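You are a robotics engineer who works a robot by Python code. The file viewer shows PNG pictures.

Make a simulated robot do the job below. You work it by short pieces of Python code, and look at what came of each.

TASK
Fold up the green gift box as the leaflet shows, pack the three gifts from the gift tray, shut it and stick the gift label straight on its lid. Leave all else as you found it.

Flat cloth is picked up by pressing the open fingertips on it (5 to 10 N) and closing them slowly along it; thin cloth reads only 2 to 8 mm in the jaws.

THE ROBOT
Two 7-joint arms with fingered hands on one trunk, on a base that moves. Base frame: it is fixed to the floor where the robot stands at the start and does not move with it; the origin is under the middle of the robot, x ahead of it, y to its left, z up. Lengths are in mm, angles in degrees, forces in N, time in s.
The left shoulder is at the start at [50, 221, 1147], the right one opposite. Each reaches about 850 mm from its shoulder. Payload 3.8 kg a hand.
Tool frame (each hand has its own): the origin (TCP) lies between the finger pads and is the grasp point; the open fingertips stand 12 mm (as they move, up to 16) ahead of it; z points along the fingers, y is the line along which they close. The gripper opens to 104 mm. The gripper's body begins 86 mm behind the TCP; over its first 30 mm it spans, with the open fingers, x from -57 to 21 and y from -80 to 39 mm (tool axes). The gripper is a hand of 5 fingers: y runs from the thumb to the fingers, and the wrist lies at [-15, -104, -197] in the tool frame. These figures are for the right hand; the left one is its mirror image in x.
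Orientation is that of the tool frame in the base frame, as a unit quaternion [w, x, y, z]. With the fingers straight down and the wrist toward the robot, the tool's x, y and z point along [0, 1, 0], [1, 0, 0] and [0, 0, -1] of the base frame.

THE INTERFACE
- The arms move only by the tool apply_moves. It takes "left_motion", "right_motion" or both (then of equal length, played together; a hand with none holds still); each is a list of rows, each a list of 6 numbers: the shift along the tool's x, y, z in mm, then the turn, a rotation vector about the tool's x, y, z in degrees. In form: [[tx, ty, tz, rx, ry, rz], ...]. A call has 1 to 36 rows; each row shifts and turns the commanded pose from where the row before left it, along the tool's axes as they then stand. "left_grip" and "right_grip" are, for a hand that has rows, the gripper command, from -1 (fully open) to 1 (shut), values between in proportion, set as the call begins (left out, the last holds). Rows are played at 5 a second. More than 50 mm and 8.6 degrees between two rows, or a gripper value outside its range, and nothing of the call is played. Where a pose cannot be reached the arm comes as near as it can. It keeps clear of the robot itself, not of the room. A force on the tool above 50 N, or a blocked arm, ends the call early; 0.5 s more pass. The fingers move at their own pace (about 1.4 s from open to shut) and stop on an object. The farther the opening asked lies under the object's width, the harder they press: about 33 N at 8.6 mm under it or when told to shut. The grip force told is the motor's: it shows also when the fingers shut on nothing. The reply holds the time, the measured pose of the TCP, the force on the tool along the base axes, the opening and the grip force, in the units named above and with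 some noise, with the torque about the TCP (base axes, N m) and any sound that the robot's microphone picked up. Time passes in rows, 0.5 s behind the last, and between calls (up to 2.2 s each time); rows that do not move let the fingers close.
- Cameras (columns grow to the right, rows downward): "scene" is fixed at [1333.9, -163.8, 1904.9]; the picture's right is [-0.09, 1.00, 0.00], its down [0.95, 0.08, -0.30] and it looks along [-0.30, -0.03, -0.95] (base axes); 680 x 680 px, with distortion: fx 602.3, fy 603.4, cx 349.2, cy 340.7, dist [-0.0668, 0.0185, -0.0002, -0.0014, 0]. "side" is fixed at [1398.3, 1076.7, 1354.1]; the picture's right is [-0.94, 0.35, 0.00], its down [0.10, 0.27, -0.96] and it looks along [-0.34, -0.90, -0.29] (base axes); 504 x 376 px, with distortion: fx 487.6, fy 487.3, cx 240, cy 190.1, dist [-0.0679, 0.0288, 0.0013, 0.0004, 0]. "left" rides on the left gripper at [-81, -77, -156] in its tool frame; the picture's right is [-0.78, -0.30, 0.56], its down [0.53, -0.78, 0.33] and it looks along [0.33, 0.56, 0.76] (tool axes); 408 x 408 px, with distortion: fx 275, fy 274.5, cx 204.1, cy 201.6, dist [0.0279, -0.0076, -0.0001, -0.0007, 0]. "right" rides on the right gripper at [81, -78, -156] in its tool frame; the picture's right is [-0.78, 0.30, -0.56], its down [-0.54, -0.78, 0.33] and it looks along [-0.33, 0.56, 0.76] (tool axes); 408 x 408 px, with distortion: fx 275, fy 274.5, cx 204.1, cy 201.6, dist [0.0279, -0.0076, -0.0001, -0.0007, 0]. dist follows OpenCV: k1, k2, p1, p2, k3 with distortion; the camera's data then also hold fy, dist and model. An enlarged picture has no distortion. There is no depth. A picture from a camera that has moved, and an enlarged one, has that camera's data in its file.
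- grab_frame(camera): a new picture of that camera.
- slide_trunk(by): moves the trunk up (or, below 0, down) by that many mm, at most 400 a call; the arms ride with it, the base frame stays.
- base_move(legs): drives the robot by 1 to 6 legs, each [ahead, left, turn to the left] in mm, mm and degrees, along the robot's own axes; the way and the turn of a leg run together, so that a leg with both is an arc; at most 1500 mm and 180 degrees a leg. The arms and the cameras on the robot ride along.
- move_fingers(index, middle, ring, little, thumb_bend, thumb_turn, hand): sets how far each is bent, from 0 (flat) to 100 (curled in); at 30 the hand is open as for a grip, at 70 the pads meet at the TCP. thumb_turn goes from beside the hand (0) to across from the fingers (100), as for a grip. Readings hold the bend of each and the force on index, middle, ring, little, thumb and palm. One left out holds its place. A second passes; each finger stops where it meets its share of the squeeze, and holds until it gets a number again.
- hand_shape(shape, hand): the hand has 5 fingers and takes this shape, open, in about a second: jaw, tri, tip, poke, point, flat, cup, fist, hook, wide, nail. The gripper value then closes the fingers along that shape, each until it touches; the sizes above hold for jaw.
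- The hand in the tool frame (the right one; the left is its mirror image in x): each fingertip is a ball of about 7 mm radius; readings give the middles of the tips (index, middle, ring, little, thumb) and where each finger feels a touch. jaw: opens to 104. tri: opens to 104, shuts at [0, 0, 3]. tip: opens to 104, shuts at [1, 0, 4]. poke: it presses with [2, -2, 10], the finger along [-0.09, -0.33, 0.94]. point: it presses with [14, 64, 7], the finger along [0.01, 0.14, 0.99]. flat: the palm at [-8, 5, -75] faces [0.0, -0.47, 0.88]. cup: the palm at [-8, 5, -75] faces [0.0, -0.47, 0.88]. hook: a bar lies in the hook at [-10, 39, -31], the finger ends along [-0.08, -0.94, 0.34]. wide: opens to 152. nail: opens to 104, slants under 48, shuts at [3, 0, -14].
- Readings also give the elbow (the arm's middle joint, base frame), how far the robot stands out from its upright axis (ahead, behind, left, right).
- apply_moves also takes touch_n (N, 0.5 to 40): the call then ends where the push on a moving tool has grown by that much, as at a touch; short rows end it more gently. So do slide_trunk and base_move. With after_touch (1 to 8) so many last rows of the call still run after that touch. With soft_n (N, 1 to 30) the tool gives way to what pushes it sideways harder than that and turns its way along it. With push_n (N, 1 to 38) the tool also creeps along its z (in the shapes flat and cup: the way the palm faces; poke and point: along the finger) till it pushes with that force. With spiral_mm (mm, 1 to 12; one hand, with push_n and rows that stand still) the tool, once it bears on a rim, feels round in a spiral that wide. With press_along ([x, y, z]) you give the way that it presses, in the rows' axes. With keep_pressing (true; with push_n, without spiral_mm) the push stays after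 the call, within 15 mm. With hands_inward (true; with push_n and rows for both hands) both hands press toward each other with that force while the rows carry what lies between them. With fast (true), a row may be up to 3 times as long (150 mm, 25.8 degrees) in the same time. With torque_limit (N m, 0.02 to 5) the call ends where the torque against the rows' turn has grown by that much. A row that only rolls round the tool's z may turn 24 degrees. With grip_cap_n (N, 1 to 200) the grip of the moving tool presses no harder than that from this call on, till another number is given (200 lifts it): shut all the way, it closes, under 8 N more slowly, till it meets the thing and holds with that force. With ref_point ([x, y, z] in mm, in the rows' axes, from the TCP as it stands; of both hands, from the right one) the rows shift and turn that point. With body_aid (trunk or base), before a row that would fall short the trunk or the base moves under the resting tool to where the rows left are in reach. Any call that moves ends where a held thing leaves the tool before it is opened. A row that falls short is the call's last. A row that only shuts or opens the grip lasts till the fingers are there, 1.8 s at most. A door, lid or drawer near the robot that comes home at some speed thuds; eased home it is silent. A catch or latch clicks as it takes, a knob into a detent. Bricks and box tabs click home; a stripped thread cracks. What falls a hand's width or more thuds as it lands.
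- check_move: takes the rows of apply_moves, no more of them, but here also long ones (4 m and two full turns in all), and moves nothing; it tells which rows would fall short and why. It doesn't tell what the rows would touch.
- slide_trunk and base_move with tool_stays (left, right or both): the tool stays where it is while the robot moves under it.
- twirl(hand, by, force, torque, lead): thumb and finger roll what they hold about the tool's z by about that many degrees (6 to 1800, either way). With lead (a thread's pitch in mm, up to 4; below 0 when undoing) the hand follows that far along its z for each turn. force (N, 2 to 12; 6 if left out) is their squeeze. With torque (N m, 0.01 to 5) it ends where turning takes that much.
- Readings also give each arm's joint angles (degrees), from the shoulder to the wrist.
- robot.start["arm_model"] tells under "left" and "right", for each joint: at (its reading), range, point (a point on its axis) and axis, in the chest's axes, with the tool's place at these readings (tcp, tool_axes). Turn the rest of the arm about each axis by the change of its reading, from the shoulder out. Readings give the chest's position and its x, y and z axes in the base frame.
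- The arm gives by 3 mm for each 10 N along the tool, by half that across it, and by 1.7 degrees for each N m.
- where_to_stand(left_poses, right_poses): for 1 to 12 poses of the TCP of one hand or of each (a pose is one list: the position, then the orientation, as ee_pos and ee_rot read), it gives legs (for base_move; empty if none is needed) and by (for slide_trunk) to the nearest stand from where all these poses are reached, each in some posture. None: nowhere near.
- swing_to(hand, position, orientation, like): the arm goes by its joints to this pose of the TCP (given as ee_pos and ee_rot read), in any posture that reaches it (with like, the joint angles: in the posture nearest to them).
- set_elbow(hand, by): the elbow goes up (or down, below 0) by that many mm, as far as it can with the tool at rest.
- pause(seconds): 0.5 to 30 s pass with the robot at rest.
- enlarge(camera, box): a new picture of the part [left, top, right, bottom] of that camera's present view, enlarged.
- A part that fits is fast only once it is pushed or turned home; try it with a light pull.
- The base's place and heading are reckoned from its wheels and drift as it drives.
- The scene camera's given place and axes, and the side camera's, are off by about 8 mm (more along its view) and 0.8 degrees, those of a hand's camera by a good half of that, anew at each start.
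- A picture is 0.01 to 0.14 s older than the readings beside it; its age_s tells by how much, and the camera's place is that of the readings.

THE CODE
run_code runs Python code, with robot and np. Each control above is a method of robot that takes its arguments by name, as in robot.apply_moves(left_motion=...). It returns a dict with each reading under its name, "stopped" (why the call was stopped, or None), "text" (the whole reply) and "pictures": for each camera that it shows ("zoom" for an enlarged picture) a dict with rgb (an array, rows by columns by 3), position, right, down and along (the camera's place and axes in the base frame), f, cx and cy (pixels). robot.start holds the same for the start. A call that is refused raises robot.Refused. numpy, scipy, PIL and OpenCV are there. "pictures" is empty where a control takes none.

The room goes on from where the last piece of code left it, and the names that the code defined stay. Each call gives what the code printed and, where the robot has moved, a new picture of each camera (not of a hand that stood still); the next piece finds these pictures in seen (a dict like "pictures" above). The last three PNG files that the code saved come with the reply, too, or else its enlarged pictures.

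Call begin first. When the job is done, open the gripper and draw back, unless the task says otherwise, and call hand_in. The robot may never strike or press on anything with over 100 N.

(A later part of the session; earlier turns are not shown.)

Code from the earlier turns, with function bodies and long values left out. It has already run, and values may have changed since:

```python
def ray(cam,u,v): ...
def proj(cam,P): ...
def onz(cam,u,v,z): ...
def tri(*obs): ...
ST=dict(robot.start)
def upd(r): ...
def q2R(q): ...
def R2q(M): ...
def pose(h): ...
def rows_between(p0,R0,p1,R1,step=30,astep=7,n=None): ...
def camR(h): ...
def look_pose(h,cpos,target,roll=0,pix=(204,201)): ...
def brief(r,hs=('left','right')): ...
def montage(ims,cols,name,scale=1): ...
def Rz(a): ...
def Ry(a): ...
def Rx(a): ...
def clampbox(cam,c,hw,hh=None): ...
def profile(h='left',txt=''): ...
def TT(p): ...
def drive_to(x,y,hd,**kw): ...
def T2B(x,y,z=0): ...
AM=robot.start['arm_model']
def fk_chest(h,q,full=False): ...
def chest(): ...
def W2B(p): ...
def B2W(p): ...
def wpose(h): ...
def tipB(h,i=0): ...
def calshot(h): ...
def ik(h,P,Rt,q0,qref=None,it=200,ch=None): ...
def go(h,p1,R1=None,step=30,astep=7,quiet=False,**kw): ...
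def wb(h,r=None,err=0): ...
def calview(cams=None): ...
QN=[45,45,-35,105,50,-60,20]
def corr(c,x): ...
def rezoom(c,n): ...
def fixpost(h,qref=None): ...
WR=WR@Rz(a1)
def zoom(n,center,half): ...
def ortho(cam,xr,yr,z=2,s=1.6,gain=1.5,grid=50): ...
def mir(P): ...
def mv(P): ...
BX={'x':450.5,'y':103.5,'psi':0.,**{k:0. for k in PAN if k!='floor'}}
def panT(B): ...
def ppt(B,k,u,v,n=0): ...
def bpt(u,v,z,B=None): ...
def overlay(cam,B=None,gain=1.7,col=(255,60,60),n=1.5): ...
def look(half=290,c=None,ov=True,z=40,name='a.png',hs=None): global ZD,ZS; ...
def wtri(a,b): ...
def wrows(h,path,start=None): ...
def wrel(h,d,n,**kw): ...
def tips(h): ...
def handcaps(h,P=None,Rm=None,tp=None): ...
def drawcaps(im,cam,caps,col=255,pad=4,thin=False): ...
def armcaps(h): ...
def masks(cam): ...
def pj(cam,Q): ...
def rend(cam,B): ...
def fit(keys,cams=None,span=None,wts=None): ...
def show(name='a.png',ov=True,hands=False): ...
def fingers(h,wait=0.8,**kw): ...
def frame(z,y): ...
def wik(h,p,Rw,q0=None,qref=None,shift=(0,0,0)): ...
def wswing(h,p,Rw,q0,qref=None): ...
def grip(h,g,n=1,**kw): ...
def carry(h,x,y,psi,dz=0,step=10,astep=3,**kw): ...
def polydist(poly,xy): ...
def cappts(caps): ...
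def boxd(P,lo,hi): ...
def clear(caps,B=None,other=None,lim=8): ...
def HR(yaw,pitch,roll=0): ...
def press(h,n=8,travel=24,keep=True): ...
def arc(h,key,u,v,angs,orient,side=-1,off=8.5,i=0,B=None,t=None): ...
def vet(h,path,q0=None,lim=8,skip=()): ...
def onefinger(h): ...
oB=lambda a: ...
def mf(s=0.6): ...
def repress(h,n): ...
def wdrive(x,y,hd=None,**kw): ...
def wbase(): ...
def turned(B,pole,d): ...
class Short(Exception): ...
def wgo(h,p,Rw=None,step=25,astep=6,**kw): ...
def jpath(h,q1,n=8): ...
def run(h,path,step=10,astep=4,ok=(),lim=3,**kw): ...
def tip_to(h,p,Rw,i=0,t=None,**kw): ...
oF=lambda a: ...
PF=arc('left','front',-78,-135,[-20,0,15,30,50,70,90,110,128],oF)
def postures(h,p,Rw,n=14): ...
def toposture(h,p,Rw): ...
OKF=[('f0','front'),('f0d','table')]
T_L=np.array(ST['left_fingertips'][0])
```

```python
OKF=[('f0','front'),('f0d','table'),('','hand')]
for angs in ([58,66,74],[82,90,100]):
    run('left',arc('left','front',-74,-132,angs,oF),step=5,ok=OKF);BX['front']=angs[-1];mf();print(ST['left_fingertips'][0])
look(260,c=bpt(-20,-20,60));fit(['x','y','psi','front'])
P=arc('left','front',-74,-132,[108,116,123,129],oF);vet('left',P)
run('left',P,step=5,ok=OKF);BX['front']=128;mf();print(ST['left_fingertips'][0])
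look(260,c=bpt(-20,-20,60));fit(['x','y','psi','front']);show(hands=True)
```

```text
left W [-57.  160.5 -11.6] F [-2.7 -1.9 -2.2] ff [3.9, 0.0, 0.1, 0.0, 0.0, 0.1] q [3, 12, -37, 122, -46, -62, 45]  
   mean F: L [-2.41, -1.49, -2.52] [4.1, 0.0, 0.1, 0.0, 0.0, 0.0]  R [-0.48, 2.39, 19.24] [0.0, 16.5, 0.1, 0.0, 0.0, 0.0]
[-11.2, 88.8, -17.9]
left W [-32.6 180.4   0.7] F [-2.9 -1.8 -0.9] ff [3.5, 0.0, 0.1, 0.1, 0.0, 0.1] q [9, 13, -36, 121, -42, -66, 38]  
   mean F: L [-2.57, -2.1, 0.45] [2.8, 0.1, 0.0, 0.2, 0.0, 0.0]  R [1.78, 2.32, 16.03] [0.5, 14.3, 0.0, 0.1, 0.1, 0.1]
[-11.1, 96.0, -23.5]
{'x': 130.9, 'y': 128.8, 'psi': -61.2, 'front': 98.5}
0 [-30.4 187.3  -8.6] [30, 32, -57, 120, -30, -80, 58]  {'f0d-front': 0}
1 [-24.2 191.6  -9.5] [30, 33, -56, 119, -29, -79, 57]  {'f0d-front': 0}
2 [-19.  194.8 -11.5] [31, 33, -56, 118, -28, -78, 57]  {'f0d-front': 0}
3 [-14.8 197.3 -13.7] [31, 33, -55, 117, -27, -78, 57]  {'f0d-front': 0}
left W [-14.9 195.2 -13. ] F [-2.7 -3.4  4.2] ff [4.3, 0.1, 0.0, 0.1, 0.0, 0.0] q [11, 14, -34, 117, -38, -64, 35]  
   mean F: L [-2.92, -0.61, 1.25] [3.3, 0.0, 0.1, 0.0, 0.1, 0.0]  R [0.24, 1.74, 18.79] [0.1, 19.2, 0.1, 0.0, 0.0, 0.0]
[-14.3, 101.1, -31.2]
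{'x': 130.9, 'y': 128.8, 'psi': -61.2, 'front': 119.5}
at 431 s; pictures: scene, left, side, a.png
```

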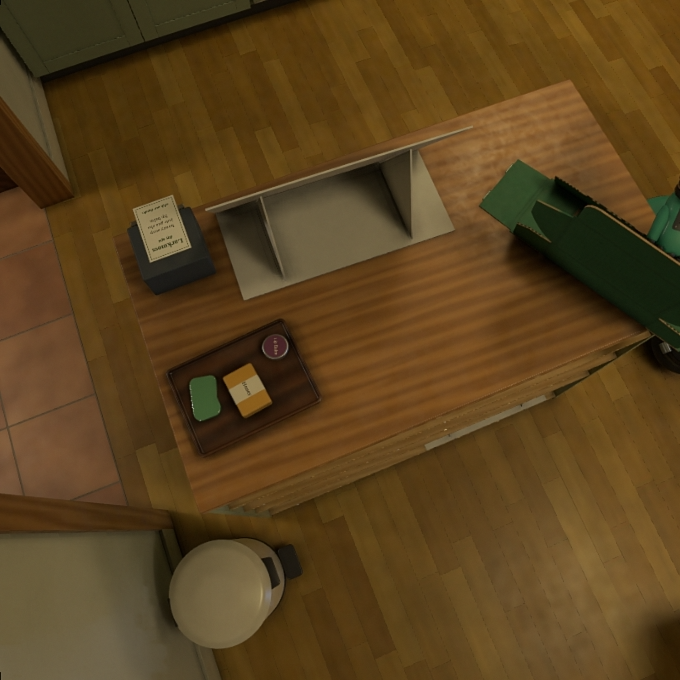

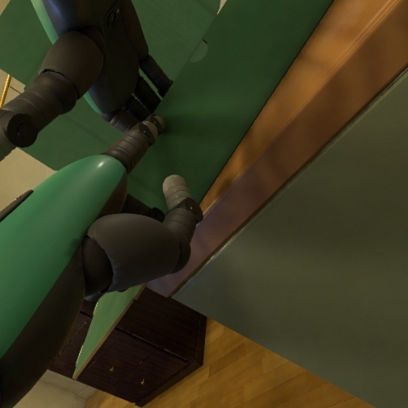

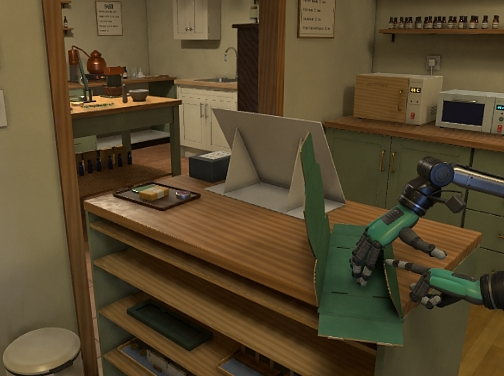

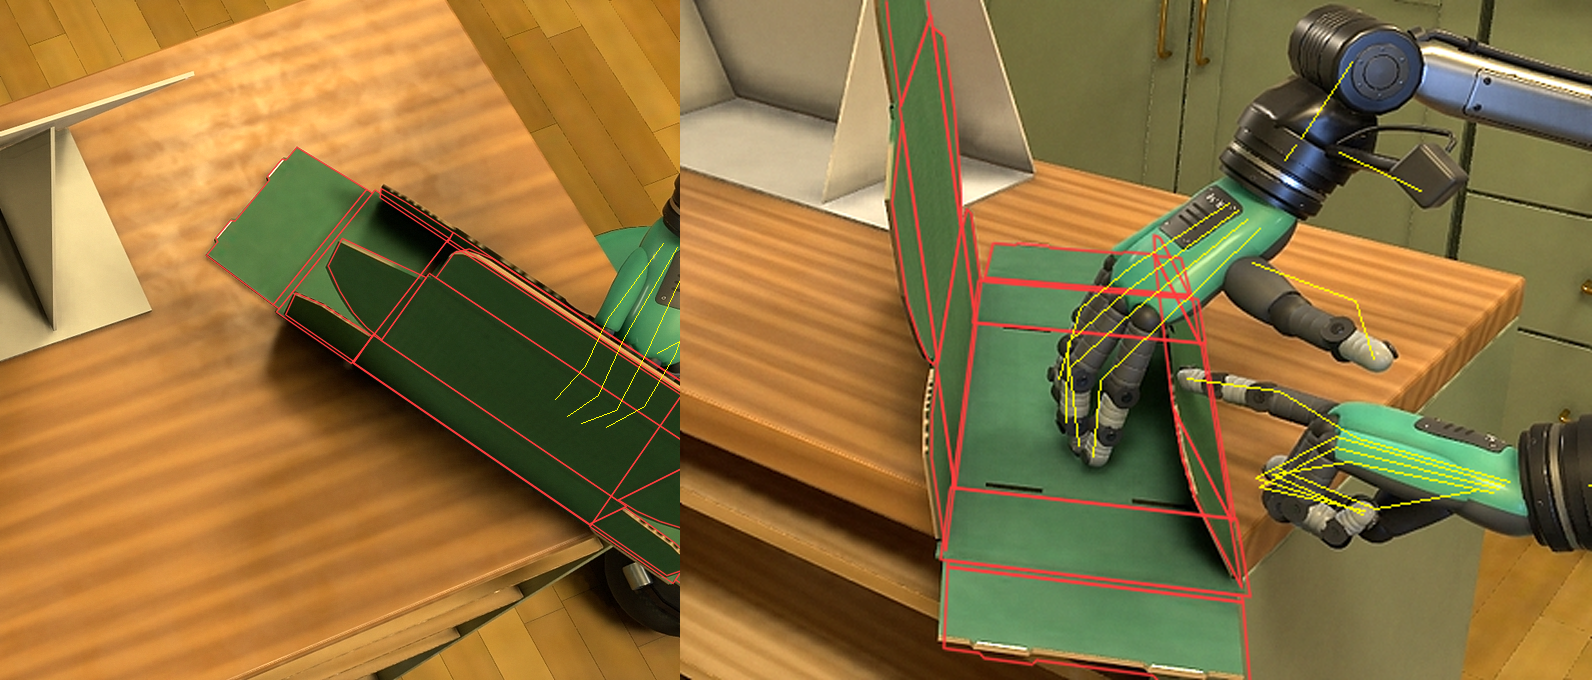

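```python
def inpanel(h,k,i=0,B=None):
    T=panT(B or BX)[k];return (tips(h)[i]-T[:3,3])@T[:3,:3]
print(inpanel('left','front'))
oF2=lambda a:Rz(90)@HR(-25,8,15)
P=arc('left','front',-74,-129,[124,130,134],oF2);vet('left',P)
run('left',P,step=4,ok=OKF+[('f1p','efl')]);BX['front']=128;mf(1.5);print(ST['left_fingertips'][0])
look(260,c=bpt(-20,-20,60));fit(['front']);show('b.png',hands=True);print(inpanel('left','front'))
run('left',arc('left','front',-74,-129,[120,105,90,70],oF2),step=7,ok='*');mf(1.5)
BX['front']=88;look(260,c=bpt(-20,-20,60));fit(['x','y','psi','front','back']);show(hands=True)
```

```text
[ -70.2 -138.7   -6.5]
0 [-27.  199.4 -15.5] [31, 33, -54, 119, -20, -81, 54]  {'f0d-front': 0}
1 [-22.5 201.9 -18.2] [32, 33, -54, 118, -20, -80, 54]  {'f0d-front': 0}
2 [-19.7 203.4 -20.4] [32, 33, -54, 117, -20, -79, 54]  {'f0d-front': -1, 'f1p-efl': 7}
left W [-19.2 201.4 -20.8] F [-1.3 -4.1  4.2] ff [5.0, 0.1, 0.1, 0.0, 0.1, 0.0] q [12, 14, -32, 118, -31, -68, 31]  
   mean F: L [-1.94, -2.03, 2.84] [3.6, 0.1, 0.0, 0.0, 0.0, 0.1]  R [1.45, 1.39, 16.87] [0.1, 18.1, 0.1, 0.0, 0.0, 0.0]
[-11.6, 102.0, -32.3]
{'front': 128.0}
[ -75.  -129.9   -2.9]
left W [-67.3 172.9 -20.9] F [ 0.4 -1.2  0.3] ff [0.1, 0.0, 0.0, 0.0, 0.0, 0.0] q [7, 12, -38, 123, -39, -74, 34]  
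   mean F: L [-0.26, 0.08, 0.28] [0.0, 0.0, 0.1, 0.0, 0.0, 0.1]  R [0.59, 1.61, 17.37] [0.0, 19.6, 0.0, 0.0, 0.0, 0.1]
{'x': 130.9, 'y': 128.8, 'psi': -61.2, 'front': 96.0, 'back': 79.5}
at 439 s; pictures: scene, left, side, b.png, a.png
```

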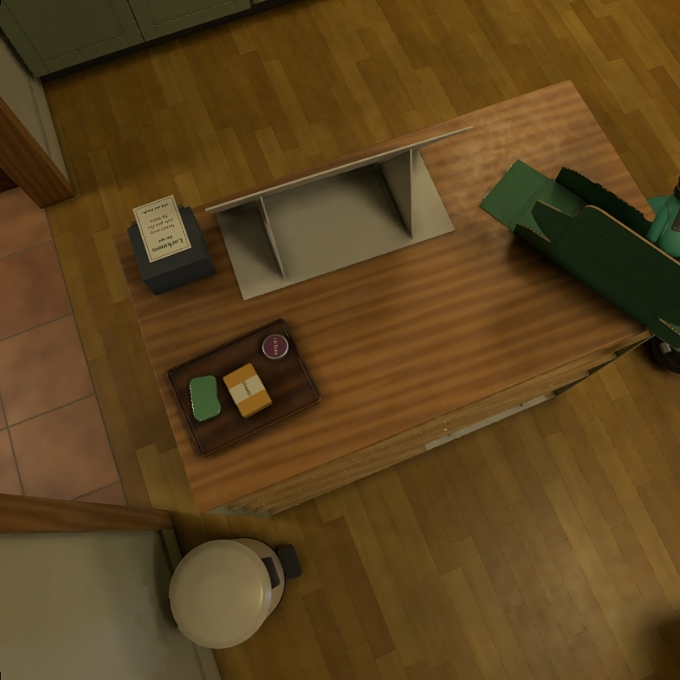

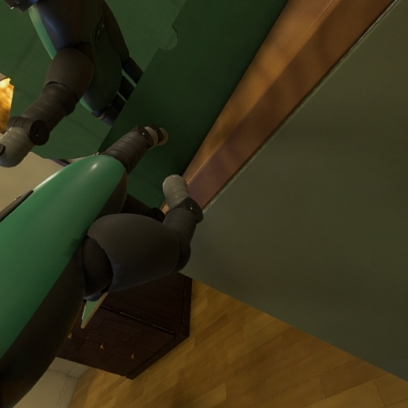

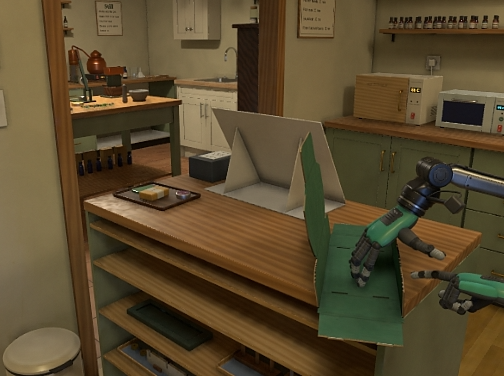

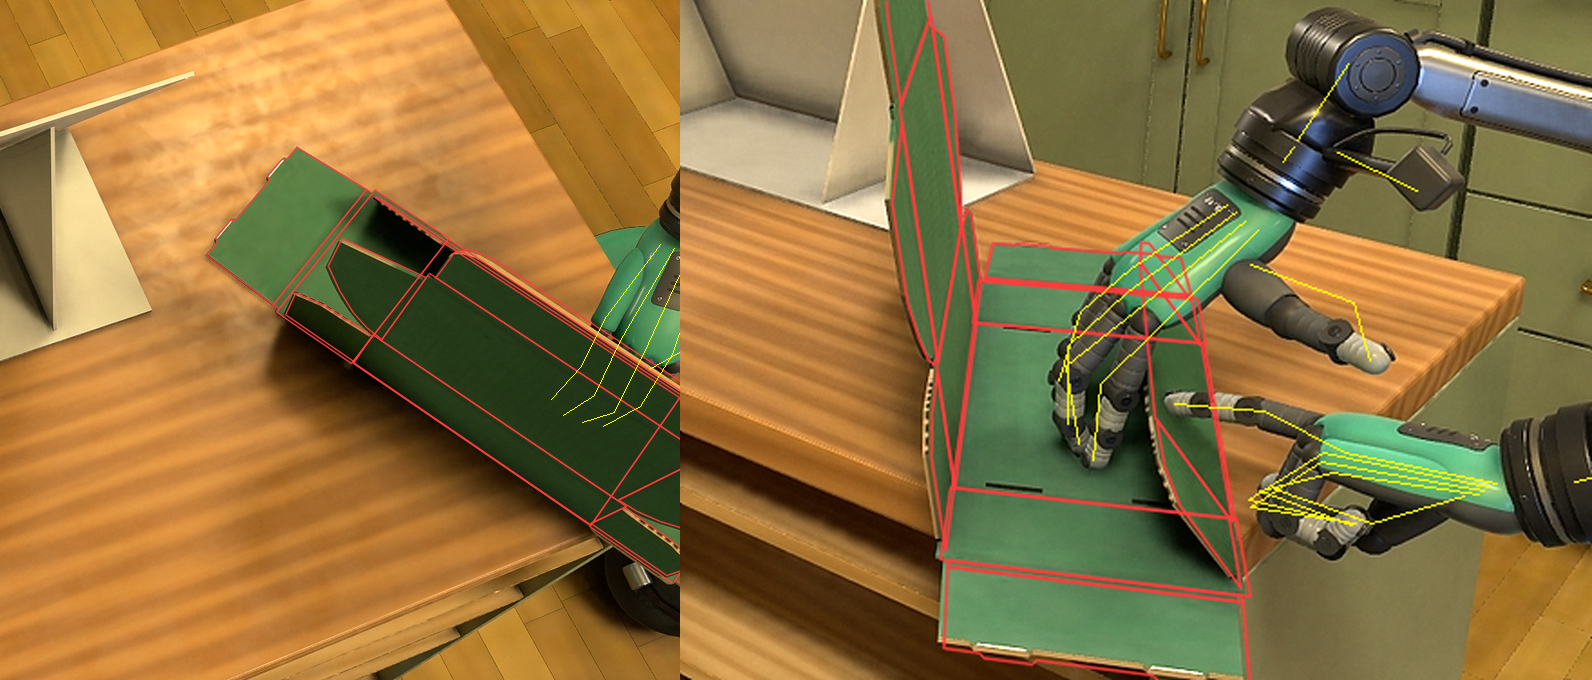

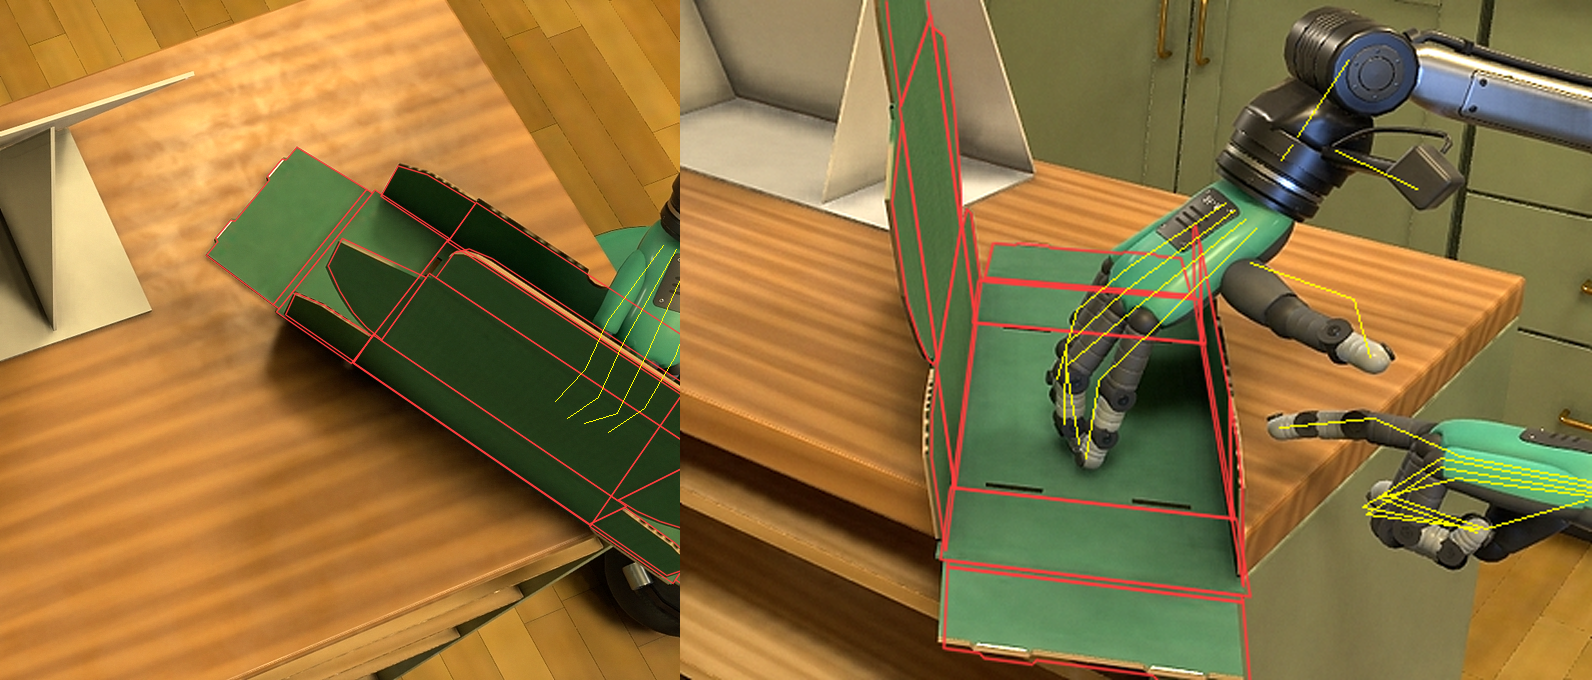

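```python
BX['front']=92
wrel('left',[-30,0,0],3)
t=np.array(ST['right_fingertips'][1])
for yaw in (0,20,35):
  for pitch in (25,32,40):
    for v in (-45,-35,-25):
        Rw=Rz(BX['psi']+90)@HR(yaw,pitch,0);p=bpt(10,v,10)-Rw@t
        caps=handcaps('right',p,Rw);c=clear(caps,dict(BX,back=133),lim=30)
        m1=min([d for (a,b),d in c.items() if b in('front','efl','efr')]+[30]);m2=min([d for (a,b),d in c.items() if b in('back','lid','wl','wr','tuck')]+[30])
        q,e,a,_=wik('right',p,Rw)
        if min(m1,m2)>0: print(yaw,pitch,v,m1,m2,np.round(q),round(e))
```

```text
left W [-99.3 173.8 -19.8] F [ 0.2 -0.1  0.3] ff [0.1, 0.0, 0.0, 0.0, 0.0, 0.0] q [3, 13, -40, 128, -42, -75, 35]  
0 32 -25 1 16 [ 60.  17. -52.  83.  38. -68.  18.] 0
0 40 -45 1 9 [ 63.  16. -52.  81.  43. -77.  17.] 0
at 440 s; pictures: scene, left, side
```

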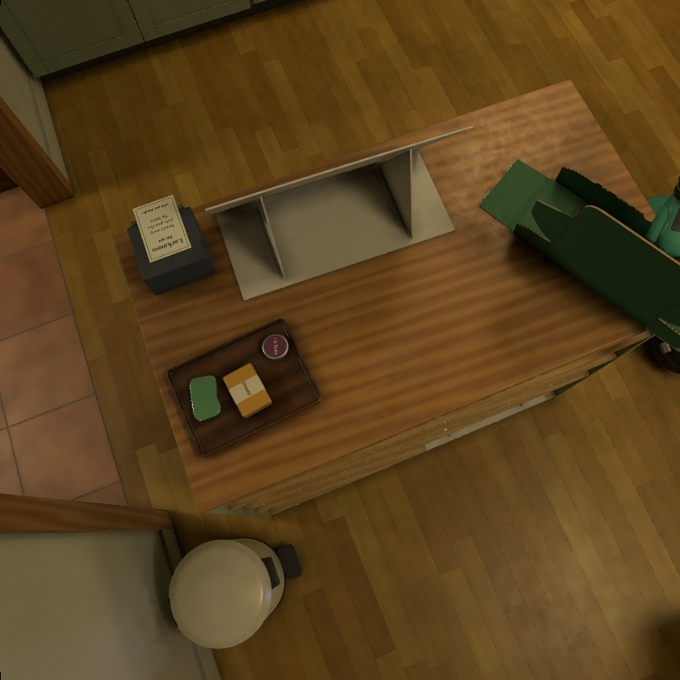

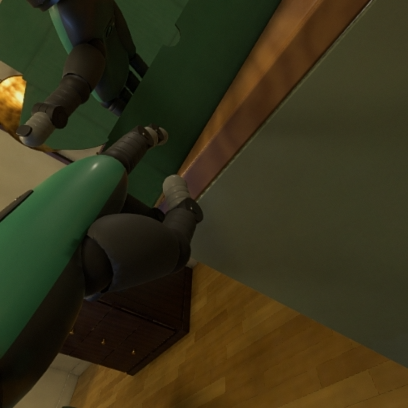

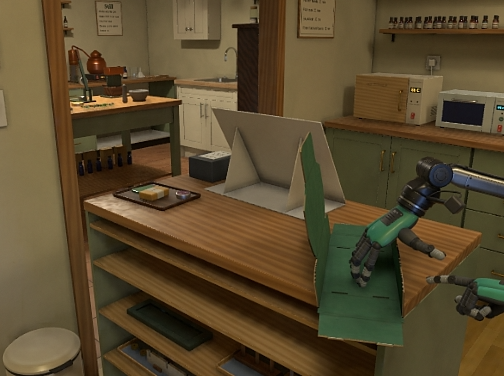

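```python
import inspect
_hc=handcaps
def handcaps(h,P=None,Rm=None,tp=None):
    if P is None: P,Rm=wpose(h)
    C_=_hc(h,P,Rm,tp);tp=np.array(ST[h+'_fingertips'] if tp is None else tp,float);s=1 if h=='right' else -1
    m=lambda v:np.array([v[0]*s,v[1],v[2]],float)
    tb=m([8,-35,-98]);d=tp[4]-tb;D=np.linalg.norm(d);e=d/D;L1,L2=50,52
    if D>=L1+L2-1: j=tb+e*L1
    else:
        a=(L1**2-L2**2+D*D)/(2*D);n=m([0.5,-0.85,0]);n=n-e*(n@e);n/=np.linalg.norm(n);j=tb+e*a+n*np.sqrt(max(0,L1**2-a*a))
    out=[c for c in C_ if not c[3].startswith('th')]
    return out+[(P+Rm@tb,P+Rm@j,15,'thp'),(P+Rm@j,P+Rm@tp[4],9,'thd')]
for yaw,pitch,v in ((0,36,-33),(-8,38,-35),(-8,42,-42),(-15,40,-38)):
    Rw=Rz(BX['psi']+90)@HR(yaw,pitch,0);p=bpt(0,v,10)-Rw@t
    print(yaw,pitch,v,{k:d for k,d in clear(handcaps('right',p,Rw),dict(BX,back=132),lim=14).items() if k[1] not in('floor','table')})
wgo('left',[-130,330,-20],HR(0,10))
wgo('left',[-90,420,120],HR(0,15))
upd(robot.hand_shape(shape='jaw',hand='left'))
fingers('left',index=48,middle=5,ring=5,little=5,thumb_bend=25,thumb_turn=100,wait=1.2);print(ST['left_fingertips'])
oK=lambda a:Rz(90)@HR(-15,np.interp(a,[80,133],[28,-8]),0)
PK_=arc('left',('back','wl'),-122,252,[80,95,110,122,132],oK)
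vet('left',PK_,lim=12)
```

```text
0 36 -33 {('f2p', 'front'): 5, ('f3p', 'front'): 4, ('palm', 'front'): 3, ('f0p', 'front'): 4, ('f1p', 'front'): 7}
-8 38 -35 {('f2p', 'front'): 5, ('f3d', 'front'): 11, ('f3p', 'front'): 3, ('palm', 'front'): 5, ('f0p', 'front'): 7, ('f1p', 'front'): 8, ('wrist', 'tuck'): 12}
-8 42 -42 {('f2p', 'front'): 5, ('f3d', 'front'): 9, ('f3p', 'front'): 3, ('palm', 'front'): 6, ('f0p', 'front'): 7, ('f1p', 'front'): 8, ('wrist', 'tuck'): 3, ('flange', 'tuck'): 8}
-15 40 -38 {('f2p', 'front'): 5, ('f3d', 'front'): 7, ('f3p', 'front'): 1, ('palm', 'front'): 6, ('f0p', 'front'): 10, ('f1p', 'front'): 9, ('wrist', 'tuck'): 5, ('flange', 'tuck'): 10}
left W [-131.1  328.2  -22.2] F [ 0.1 -0.9 -0.1] ff [0.0, 0.0, 0.0, 0.0, 0.0, 0.0] q [-27, 41, -1, 143, -7, -49, 46]  
Traceback (most recent call last):
  File "code62", line 18, in <module>
    wgo('left',[-90,420,120],HR(0,15))
    ~~~^^^^^^^^^^^^^^^^^^^^^^^^^^^^^^^
  File "code46", line 17, in wgo
    def wgo(h,p,Rw=None,step=25,astep=6,**kw): return run(h,[(p,Rw)],step=step,astep=astep,**kw)
                                                      ~~~^^^^^^^^^^^^^^^^^^^^^^^^^^^^^^^^^^^^^^^
  File "code48", line 17, in run
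    return _run0(h,path,step=step,astep=astep,**kw)
  File "code46", line 10, in run
    if not tx.startswith('every'): raise Short(tx.split('\n')[0]+' of %d'%len(rows))
                                   ^^^^^^^^^^^^^^^^^^^^^^^^^^^^^^^^^^^^^^^^^^^^^^^^^
Short: left hand would fall short: row 2, 3, 4 (row 2: joint 4 at its end (1 is at the shoulder); short by 25.0 mm and 1.0 degrees; another posture of the arm reaches the last pose; with body_aid the robot looks for a place from which the rows are in reach) of 7
at 443 s; pictures: scene, left, side
```

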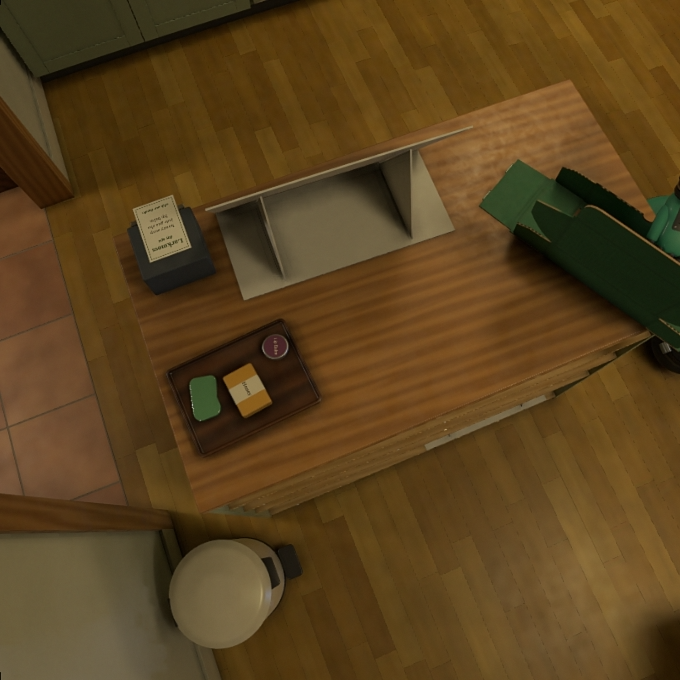

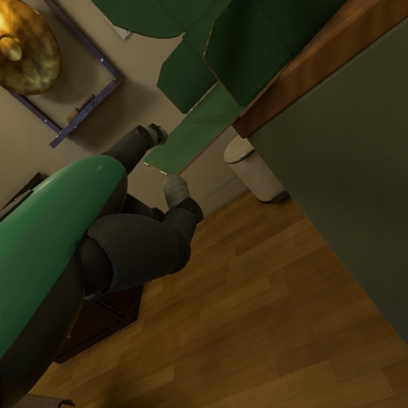

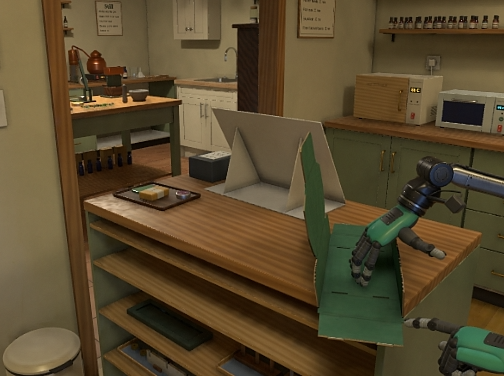

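```python
wgo('left',[-110,470,-20],HR(-25,10))
wgo('left',[-20,460,140],HR(-15,20))
upd(robot.hand_shape(shape='jaw',hand='left'))
fingers('left',index=48,middle=5,ring=5,little=5,thumb_bend=25,thumb_turn=100,wait=1.2);print(ST['left_fingertips'])
oK=lambda a:Rz(90)@HR(-15,np.interp(a,[80,133],[28,-8]),0)
PK_=arc('left',('back','wl'),-122,252,[80,95,110,122,132],oK)
RH=Rz(BX['psi']+90)@HR(-6,38,0);ph=bpt(5,-33,10)
wrel('right',[0,0,22],3)
tip_to('right',ph+[0,0,22],RH,1,step=10)
press('right',9,travel=30)
vet('left',PK_,lim=12)
```

```text
left W [-108.   470.6  -20.7] F [-0.  -0.1 -0.1] ff [0.0, 0.1, 0.0, 0.0, 0.0, 0.0] q [-38, 51, 33, 118, 92, -31, -40]  
left W [-19.6 460.6 142.3] F [0.8 0.5 0.1] ff [0.0, 0.0, 0.0, 0.0, 0.1, 0.0] q [-27, 84, 41, 114, 80, -46, 10]  
[[-6.6, 37.6, 4.5], [10.9, 98.7, -12.9], [31.9, 91.9, -18.2], [48.7, 63.7, -25.0], [-1.0, -64.2, -0.5]]
right W [ 59.8 144.2  33.2] F [1.  0.5 0. ] ff [0.1, 0.0, 0.0, 0.0, 0.1, 0.0] q [72, 0, -50, 58, 50, -79, -12]  
right W [44.7 95.8 37.2] F [-0.4  0.2 -0.1] ff [0.0, 0.1, 0.1, 0.1, 0.1, 0.0] q [62, 13, -49, 84, 35, -81, 24]  
right W [46.2 95.3 17.9] F [-1.8  1.4  1.8] ff [0.1, 2.3, 0.0, 0.0, 0.0, 0.1] q [60, 13, -50, 83, 34, -78, 23] STOP stopped in row 12 (right hand): the force on the tool changed by as much as was asked; the commanded pose now lies on the row's line, as far along as the tool got 
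right W [47.4 94.6 13.8] F [ 1.  -1.2  5.9] ff [1.2, 4.2, 0.0, 0.3, 0.1, 0.0] q [59, 13, -50, 83, 34, -77, 24]  
[[ 97.  122.3   8.4]
 [107.7 108.2  10.5]
 [113.4  91.7  12.4]]
0 [134.  287.9 174.7] [-53, 144, 58, 81, 76, -58, 69] IK! 13 2 {'f0p-lid': 5, 'f0d-lid': 6, 'f0p-wl': 9, 'f0d-wl': -3, 'f0p-tuck': 8, 'f0d-tuck': 10}
1 [ 94.1 265.8 172.4] [-45, 144, 49, 101, 60, -58, 92]  {'f0p-lid': 9, 'f0d-lid': 9, 'f0p-wl': 12, 'f0d-wl': -3, 'f0p-tuck': 11}
2 [ 55.7 244.2 158.2] [-45, 144, 47, 115, 41, -68, 110]  {'f0d-lid': 10, 'f0d-wl': -3}
3 [ 28.  228.2 138.8] [-53, 144, 50, 122, 27, -82, 118]  {'f0d-lid': 10, 'f0d-wl': -3, 'thd-hand': 10}
4 [  7.8 216.4 117.6] [-63, 144, 53, 125, 14, -93, 121] IK! 7 1 {'f0d-lid': 10, 'f0d-wl': -3, 'thd-hand': 1, 'palm-hand': 11, 'thp-hand': 2}
at 460 s; pictures: scene, right, left, side
```

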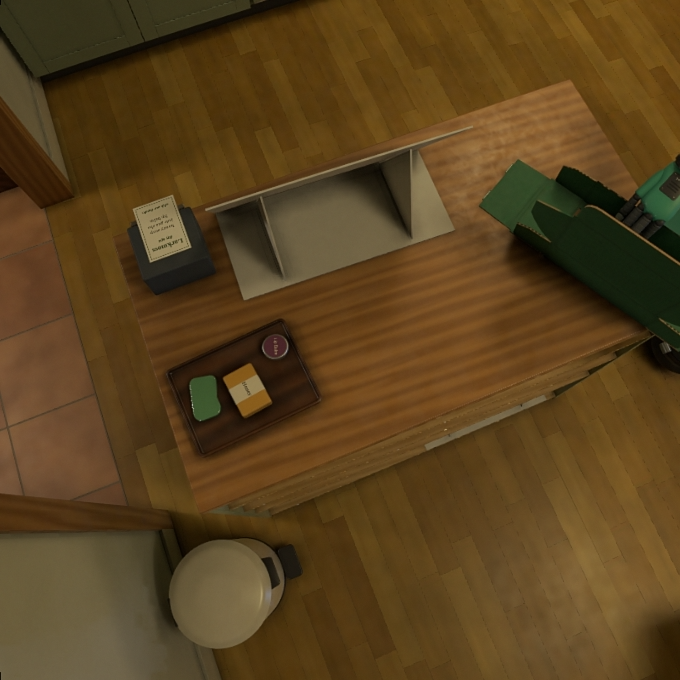

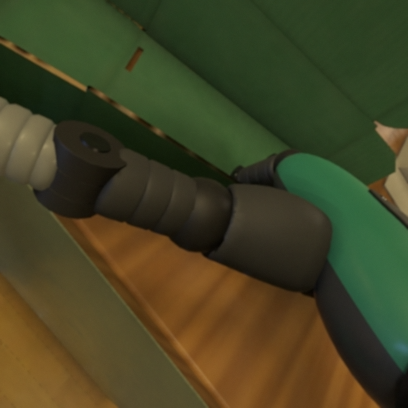

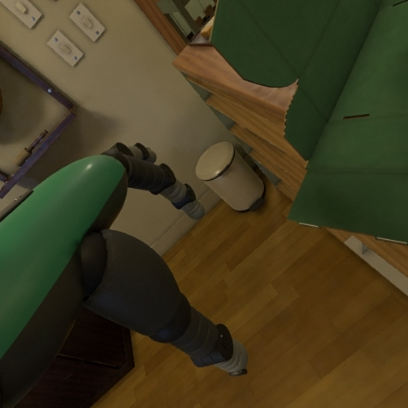

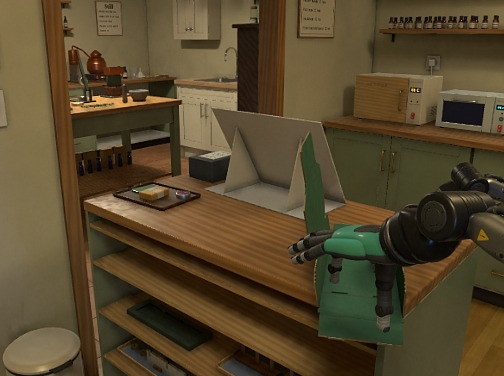

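```python
oK=lambda a:Rz(90)@HR(-30,np.interp(a,[80,133],[28,3]),0)
PK_=arc('left',('back','wl'),-122,252,[80,95,110,122,132],oK,off=9.5)
wgo('left',[-10,500,230],HR(-5,25))
for o in postures('left',[0,490,235],HR(-2,28))[:3]: print(o)
wswing('left',[0,490,235],HR(-2,28),[70,55,-45,105,60,-75,25])
vet('left',PK_,lim=12)
```

```text
left W [-12.7 500.4 232.6] F [-0.6 -0.5 -0.4] ff [0.0, 0.0, 0.0, 0.0, 0.0, 0.2] q [-20, 93, 45, 106, 85, -61, 17]  
(np.float64(1.4), array([  50.,   45.,    5.,  102.,   46., -102.,    5.]), array([-326.7,  523.7,  157.5]))
(np.float64(1.6), array([ 52.,  67., -12., 103.,  65., -86.,  16.]), array([-380. ,  582.7,  221.5]))
(np.float64(1.7), array([ 53.,  67., -12., 102.,  66., -86.,  16.]), array([-381.1,  583.6,  223.3]))
left W [ -1.8 491.3 234.9] F [0.1 0.2 0.1] ff [0.0, 0.1, 0.0, 0.1, 0.0, 0.0] q [65, 77, -32, 103, 74, -76, 20]  
0 [138.  297.9 174.9] [73, 32, -40, 81, 39, -82, 28]  {'f0p-lid': 4, 'f0d-lid': 5, 'f0p-wl': 9, 'f0d-wl': 0, 'f0p-tuck': 6, 'f0d-tuck': 8}
1 [ 97.8 275.7 175.2] [65, 37, -38, 99, 33, -82, 36]  {'f0p-lid': 11, 'f0d-lid': 10, 'f0d-wl': 1}
2 [ 58.4 253.6 163.4] [55, 39, -36, 114, 24, -81, 43]  {'f0d-lid': 10, 'f0d-wl': 0}
3 [ 29.3 237.  145.7] [46, 39, -35, 123, 13, -80, 47]  {'f0d-lid': 10, 'f0d-wl': 1}
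4 [  7.8 224.6 125.7] [37, 39, -36, 128, 2, -77, 50]  {'f0d-lid': 10, 'f0d-wl': 1}
at 466 s; pictures: scene, right, left, side
```

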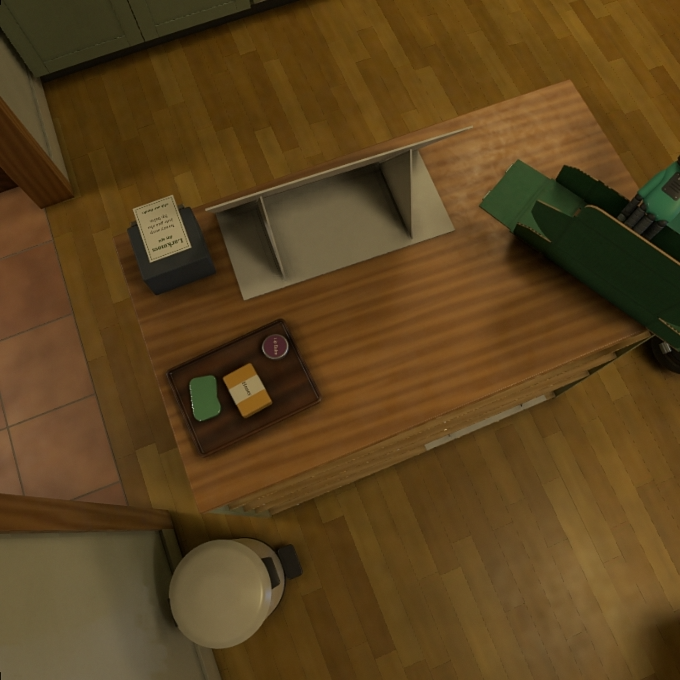

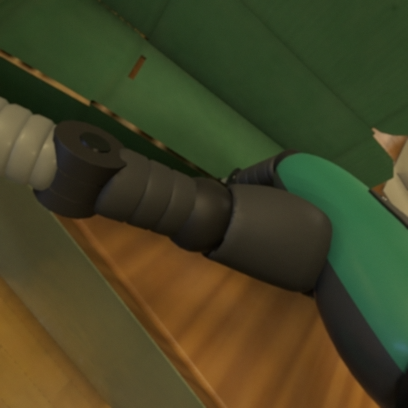

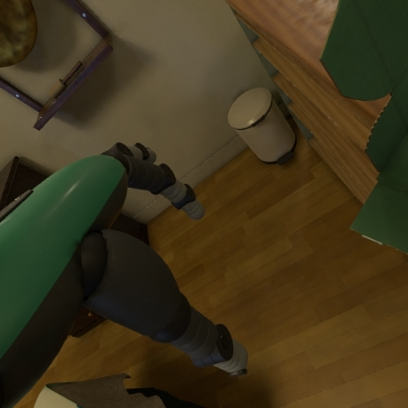

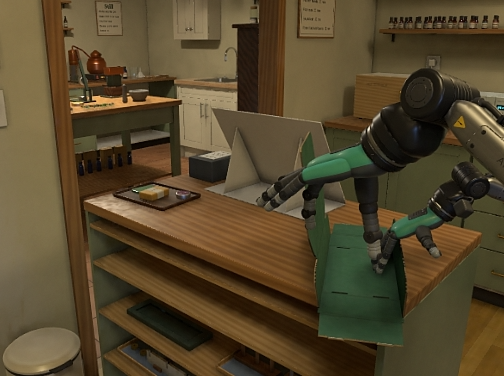

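```python
def bdir(u,v,z=0): return Rz(BX['psi'])@np.array([u,v,z],float)
look(260,c=bpt(-20,0,90));fit(['x','y','psi','back'])
PK_=arc('left',('back','wl'),-127,250,[80,88,95,102,110],oK,off=9.5)
run('left',[(PK_[0][0]+bdir(-110,18,10),PK_[0][1]),(PK_[0][0]+bdir(0,18,0),None)],step=18)
run('left',PK_,step=8,ok=[('f0','wl'),('f0','lid'),('f0','tuck')]);BX['back']=108;mf()
look(260,c=bpt(-20,0,90));fit(['x','y','psi','back']);fit(['back','lid','wl']);show(hands=True)
```

```text
{'x': 130.9, 'y': 129.8, 'psi': -61.6, 'back': 79.5}
left W [152.8 310.1 172.2] F [ 0.5  0.1 -0.7] ff [0.1, 0.0, 0.0, 0.0, 0.0, 0.0] q [80, 36, -51, 76, 47, -75, 29]  
left W [ 58.4 258.2 163.2] F [ 0.6 -0.8  0.7] ff [0.6, 0.0, 0.0, 0.0, 0.0, 0.1] q [66, 49, -50, 114, 31, -76, 52]  
   mean F: L [0.55, 0.23, 0.55] [0.3, 0.0, 0.1, 0.0, 0.0, 0.0]  R [0.63, 1.04, 7.08] [0.4, 6.0, 0.0, 0.1, 0.1, 0.0]
{'x': 130.4, 'y': 129.3, 'psi': -61.6, 'back': 108.0}
{'back': 108.0, 'lid': 0.0, 'wl': -2.0}
at 474 s; pictures: scene, right, left, side, a.png
```

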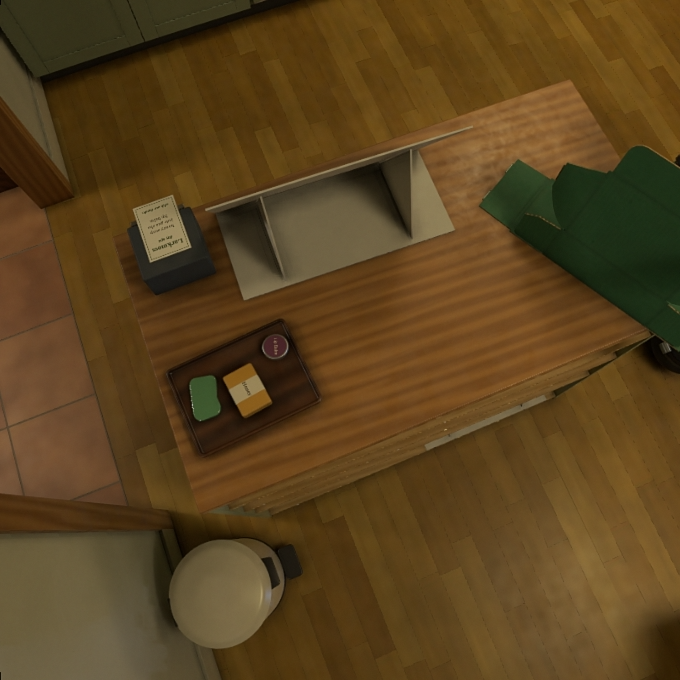

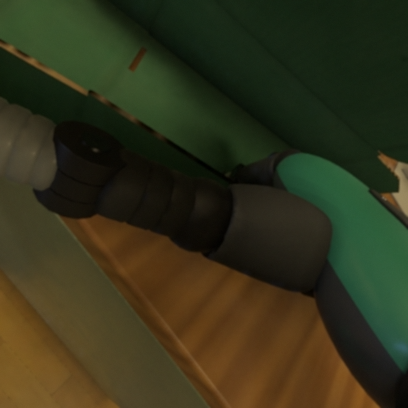

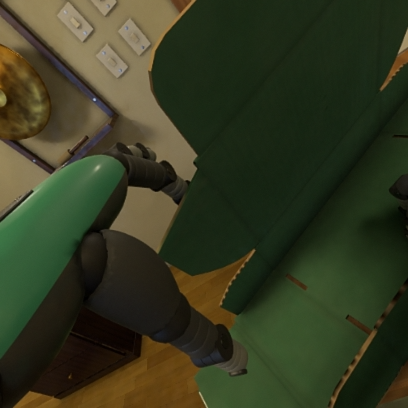

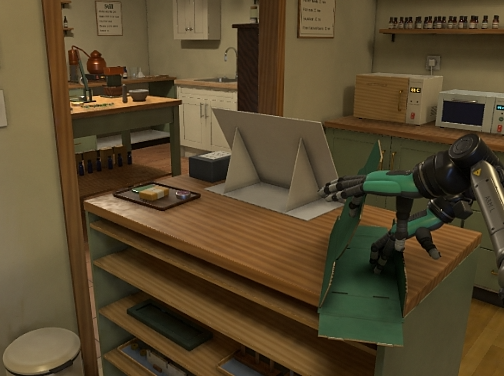

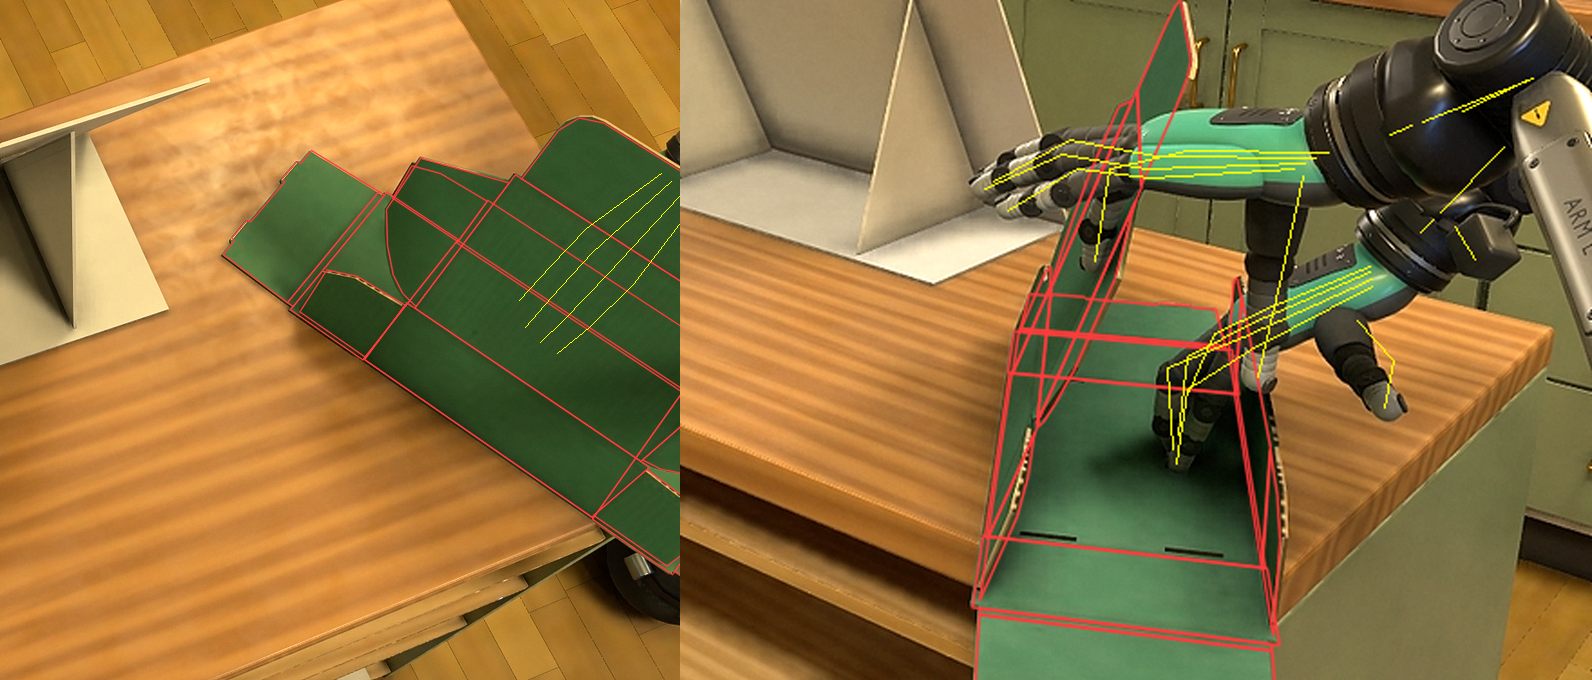

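```python
BX['wl']=0
OKK=[('f0','wl'),('f0','lid'),('f0','tuck')]
run('left',arc('left',('back','wl'),-127,250,[118,125,132],oK,off=9.5),step=7,ok=OKK);BX['back']=130;mf(1.5)
look(260,c=bpt(-20,0,90));fit(['back']);show('b.png',hands=True)
run('left',arc('left',('back','wl'),-127,250,[120,110,100,90,82],oK,off=9.5),step=9,ok=OKK);BX['back']=92;mf(1.0)
p,Rm=wpose('left');wgo('left',p+bdir(-110,10,10),ok=OKK)
look(260,c=bpt(-20,0,90));fit(['x','y','psi','back','front']);show(hands=True)
```

```text
left W [  3.3 234.1 118.6] F [2.3 0.5 0.5] ff [1.0, 0.2, 0.0, 0.0, 0.1, 0.1] q [54, 54, -55, 130, 9, -73, 68]  
   mean F: L [0.5, 0.51, 0.54] [0.8, 0.1, 0.0, 0.0, 0.0, 0.0]  R [0.17, 0.69, 8.69] [0.7, 4.7, 0.0, 0.1, 0.0, 0.0]
{'back': 130.5}
left W [130.2 301.6 174.8] F [0.5 0.2 0.3] ff [0.0, 0.1, 0.1, 0.0, 0.0, 0.0] q [78, 39, -50, 84, 46, -77, 32]  
   mean F: L [0.11, -0.08, 0.01] [0.0, 0.1, 0.1, 0.0, 0.0, 0.0]  R [0.31, 1.05, 9.29] [0.0, 7.8, 0.0, 0.0, 0.0, 0.0]
left W [ 87.9 405.2 187.6] F [ 0.1 -0.   0.3] ff [0.0, 0.1, 0.1, 0.0, 0.1, 0.0] q [73, 56, -44, 93, 57, -75, 26]  
{'x': 130.4, 'y': 128.8, 'psi': -61.6, 'back': 100.0, 'front': 92.0}
at 487 s; pictures: scene, left, side, b.png, a.png
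```

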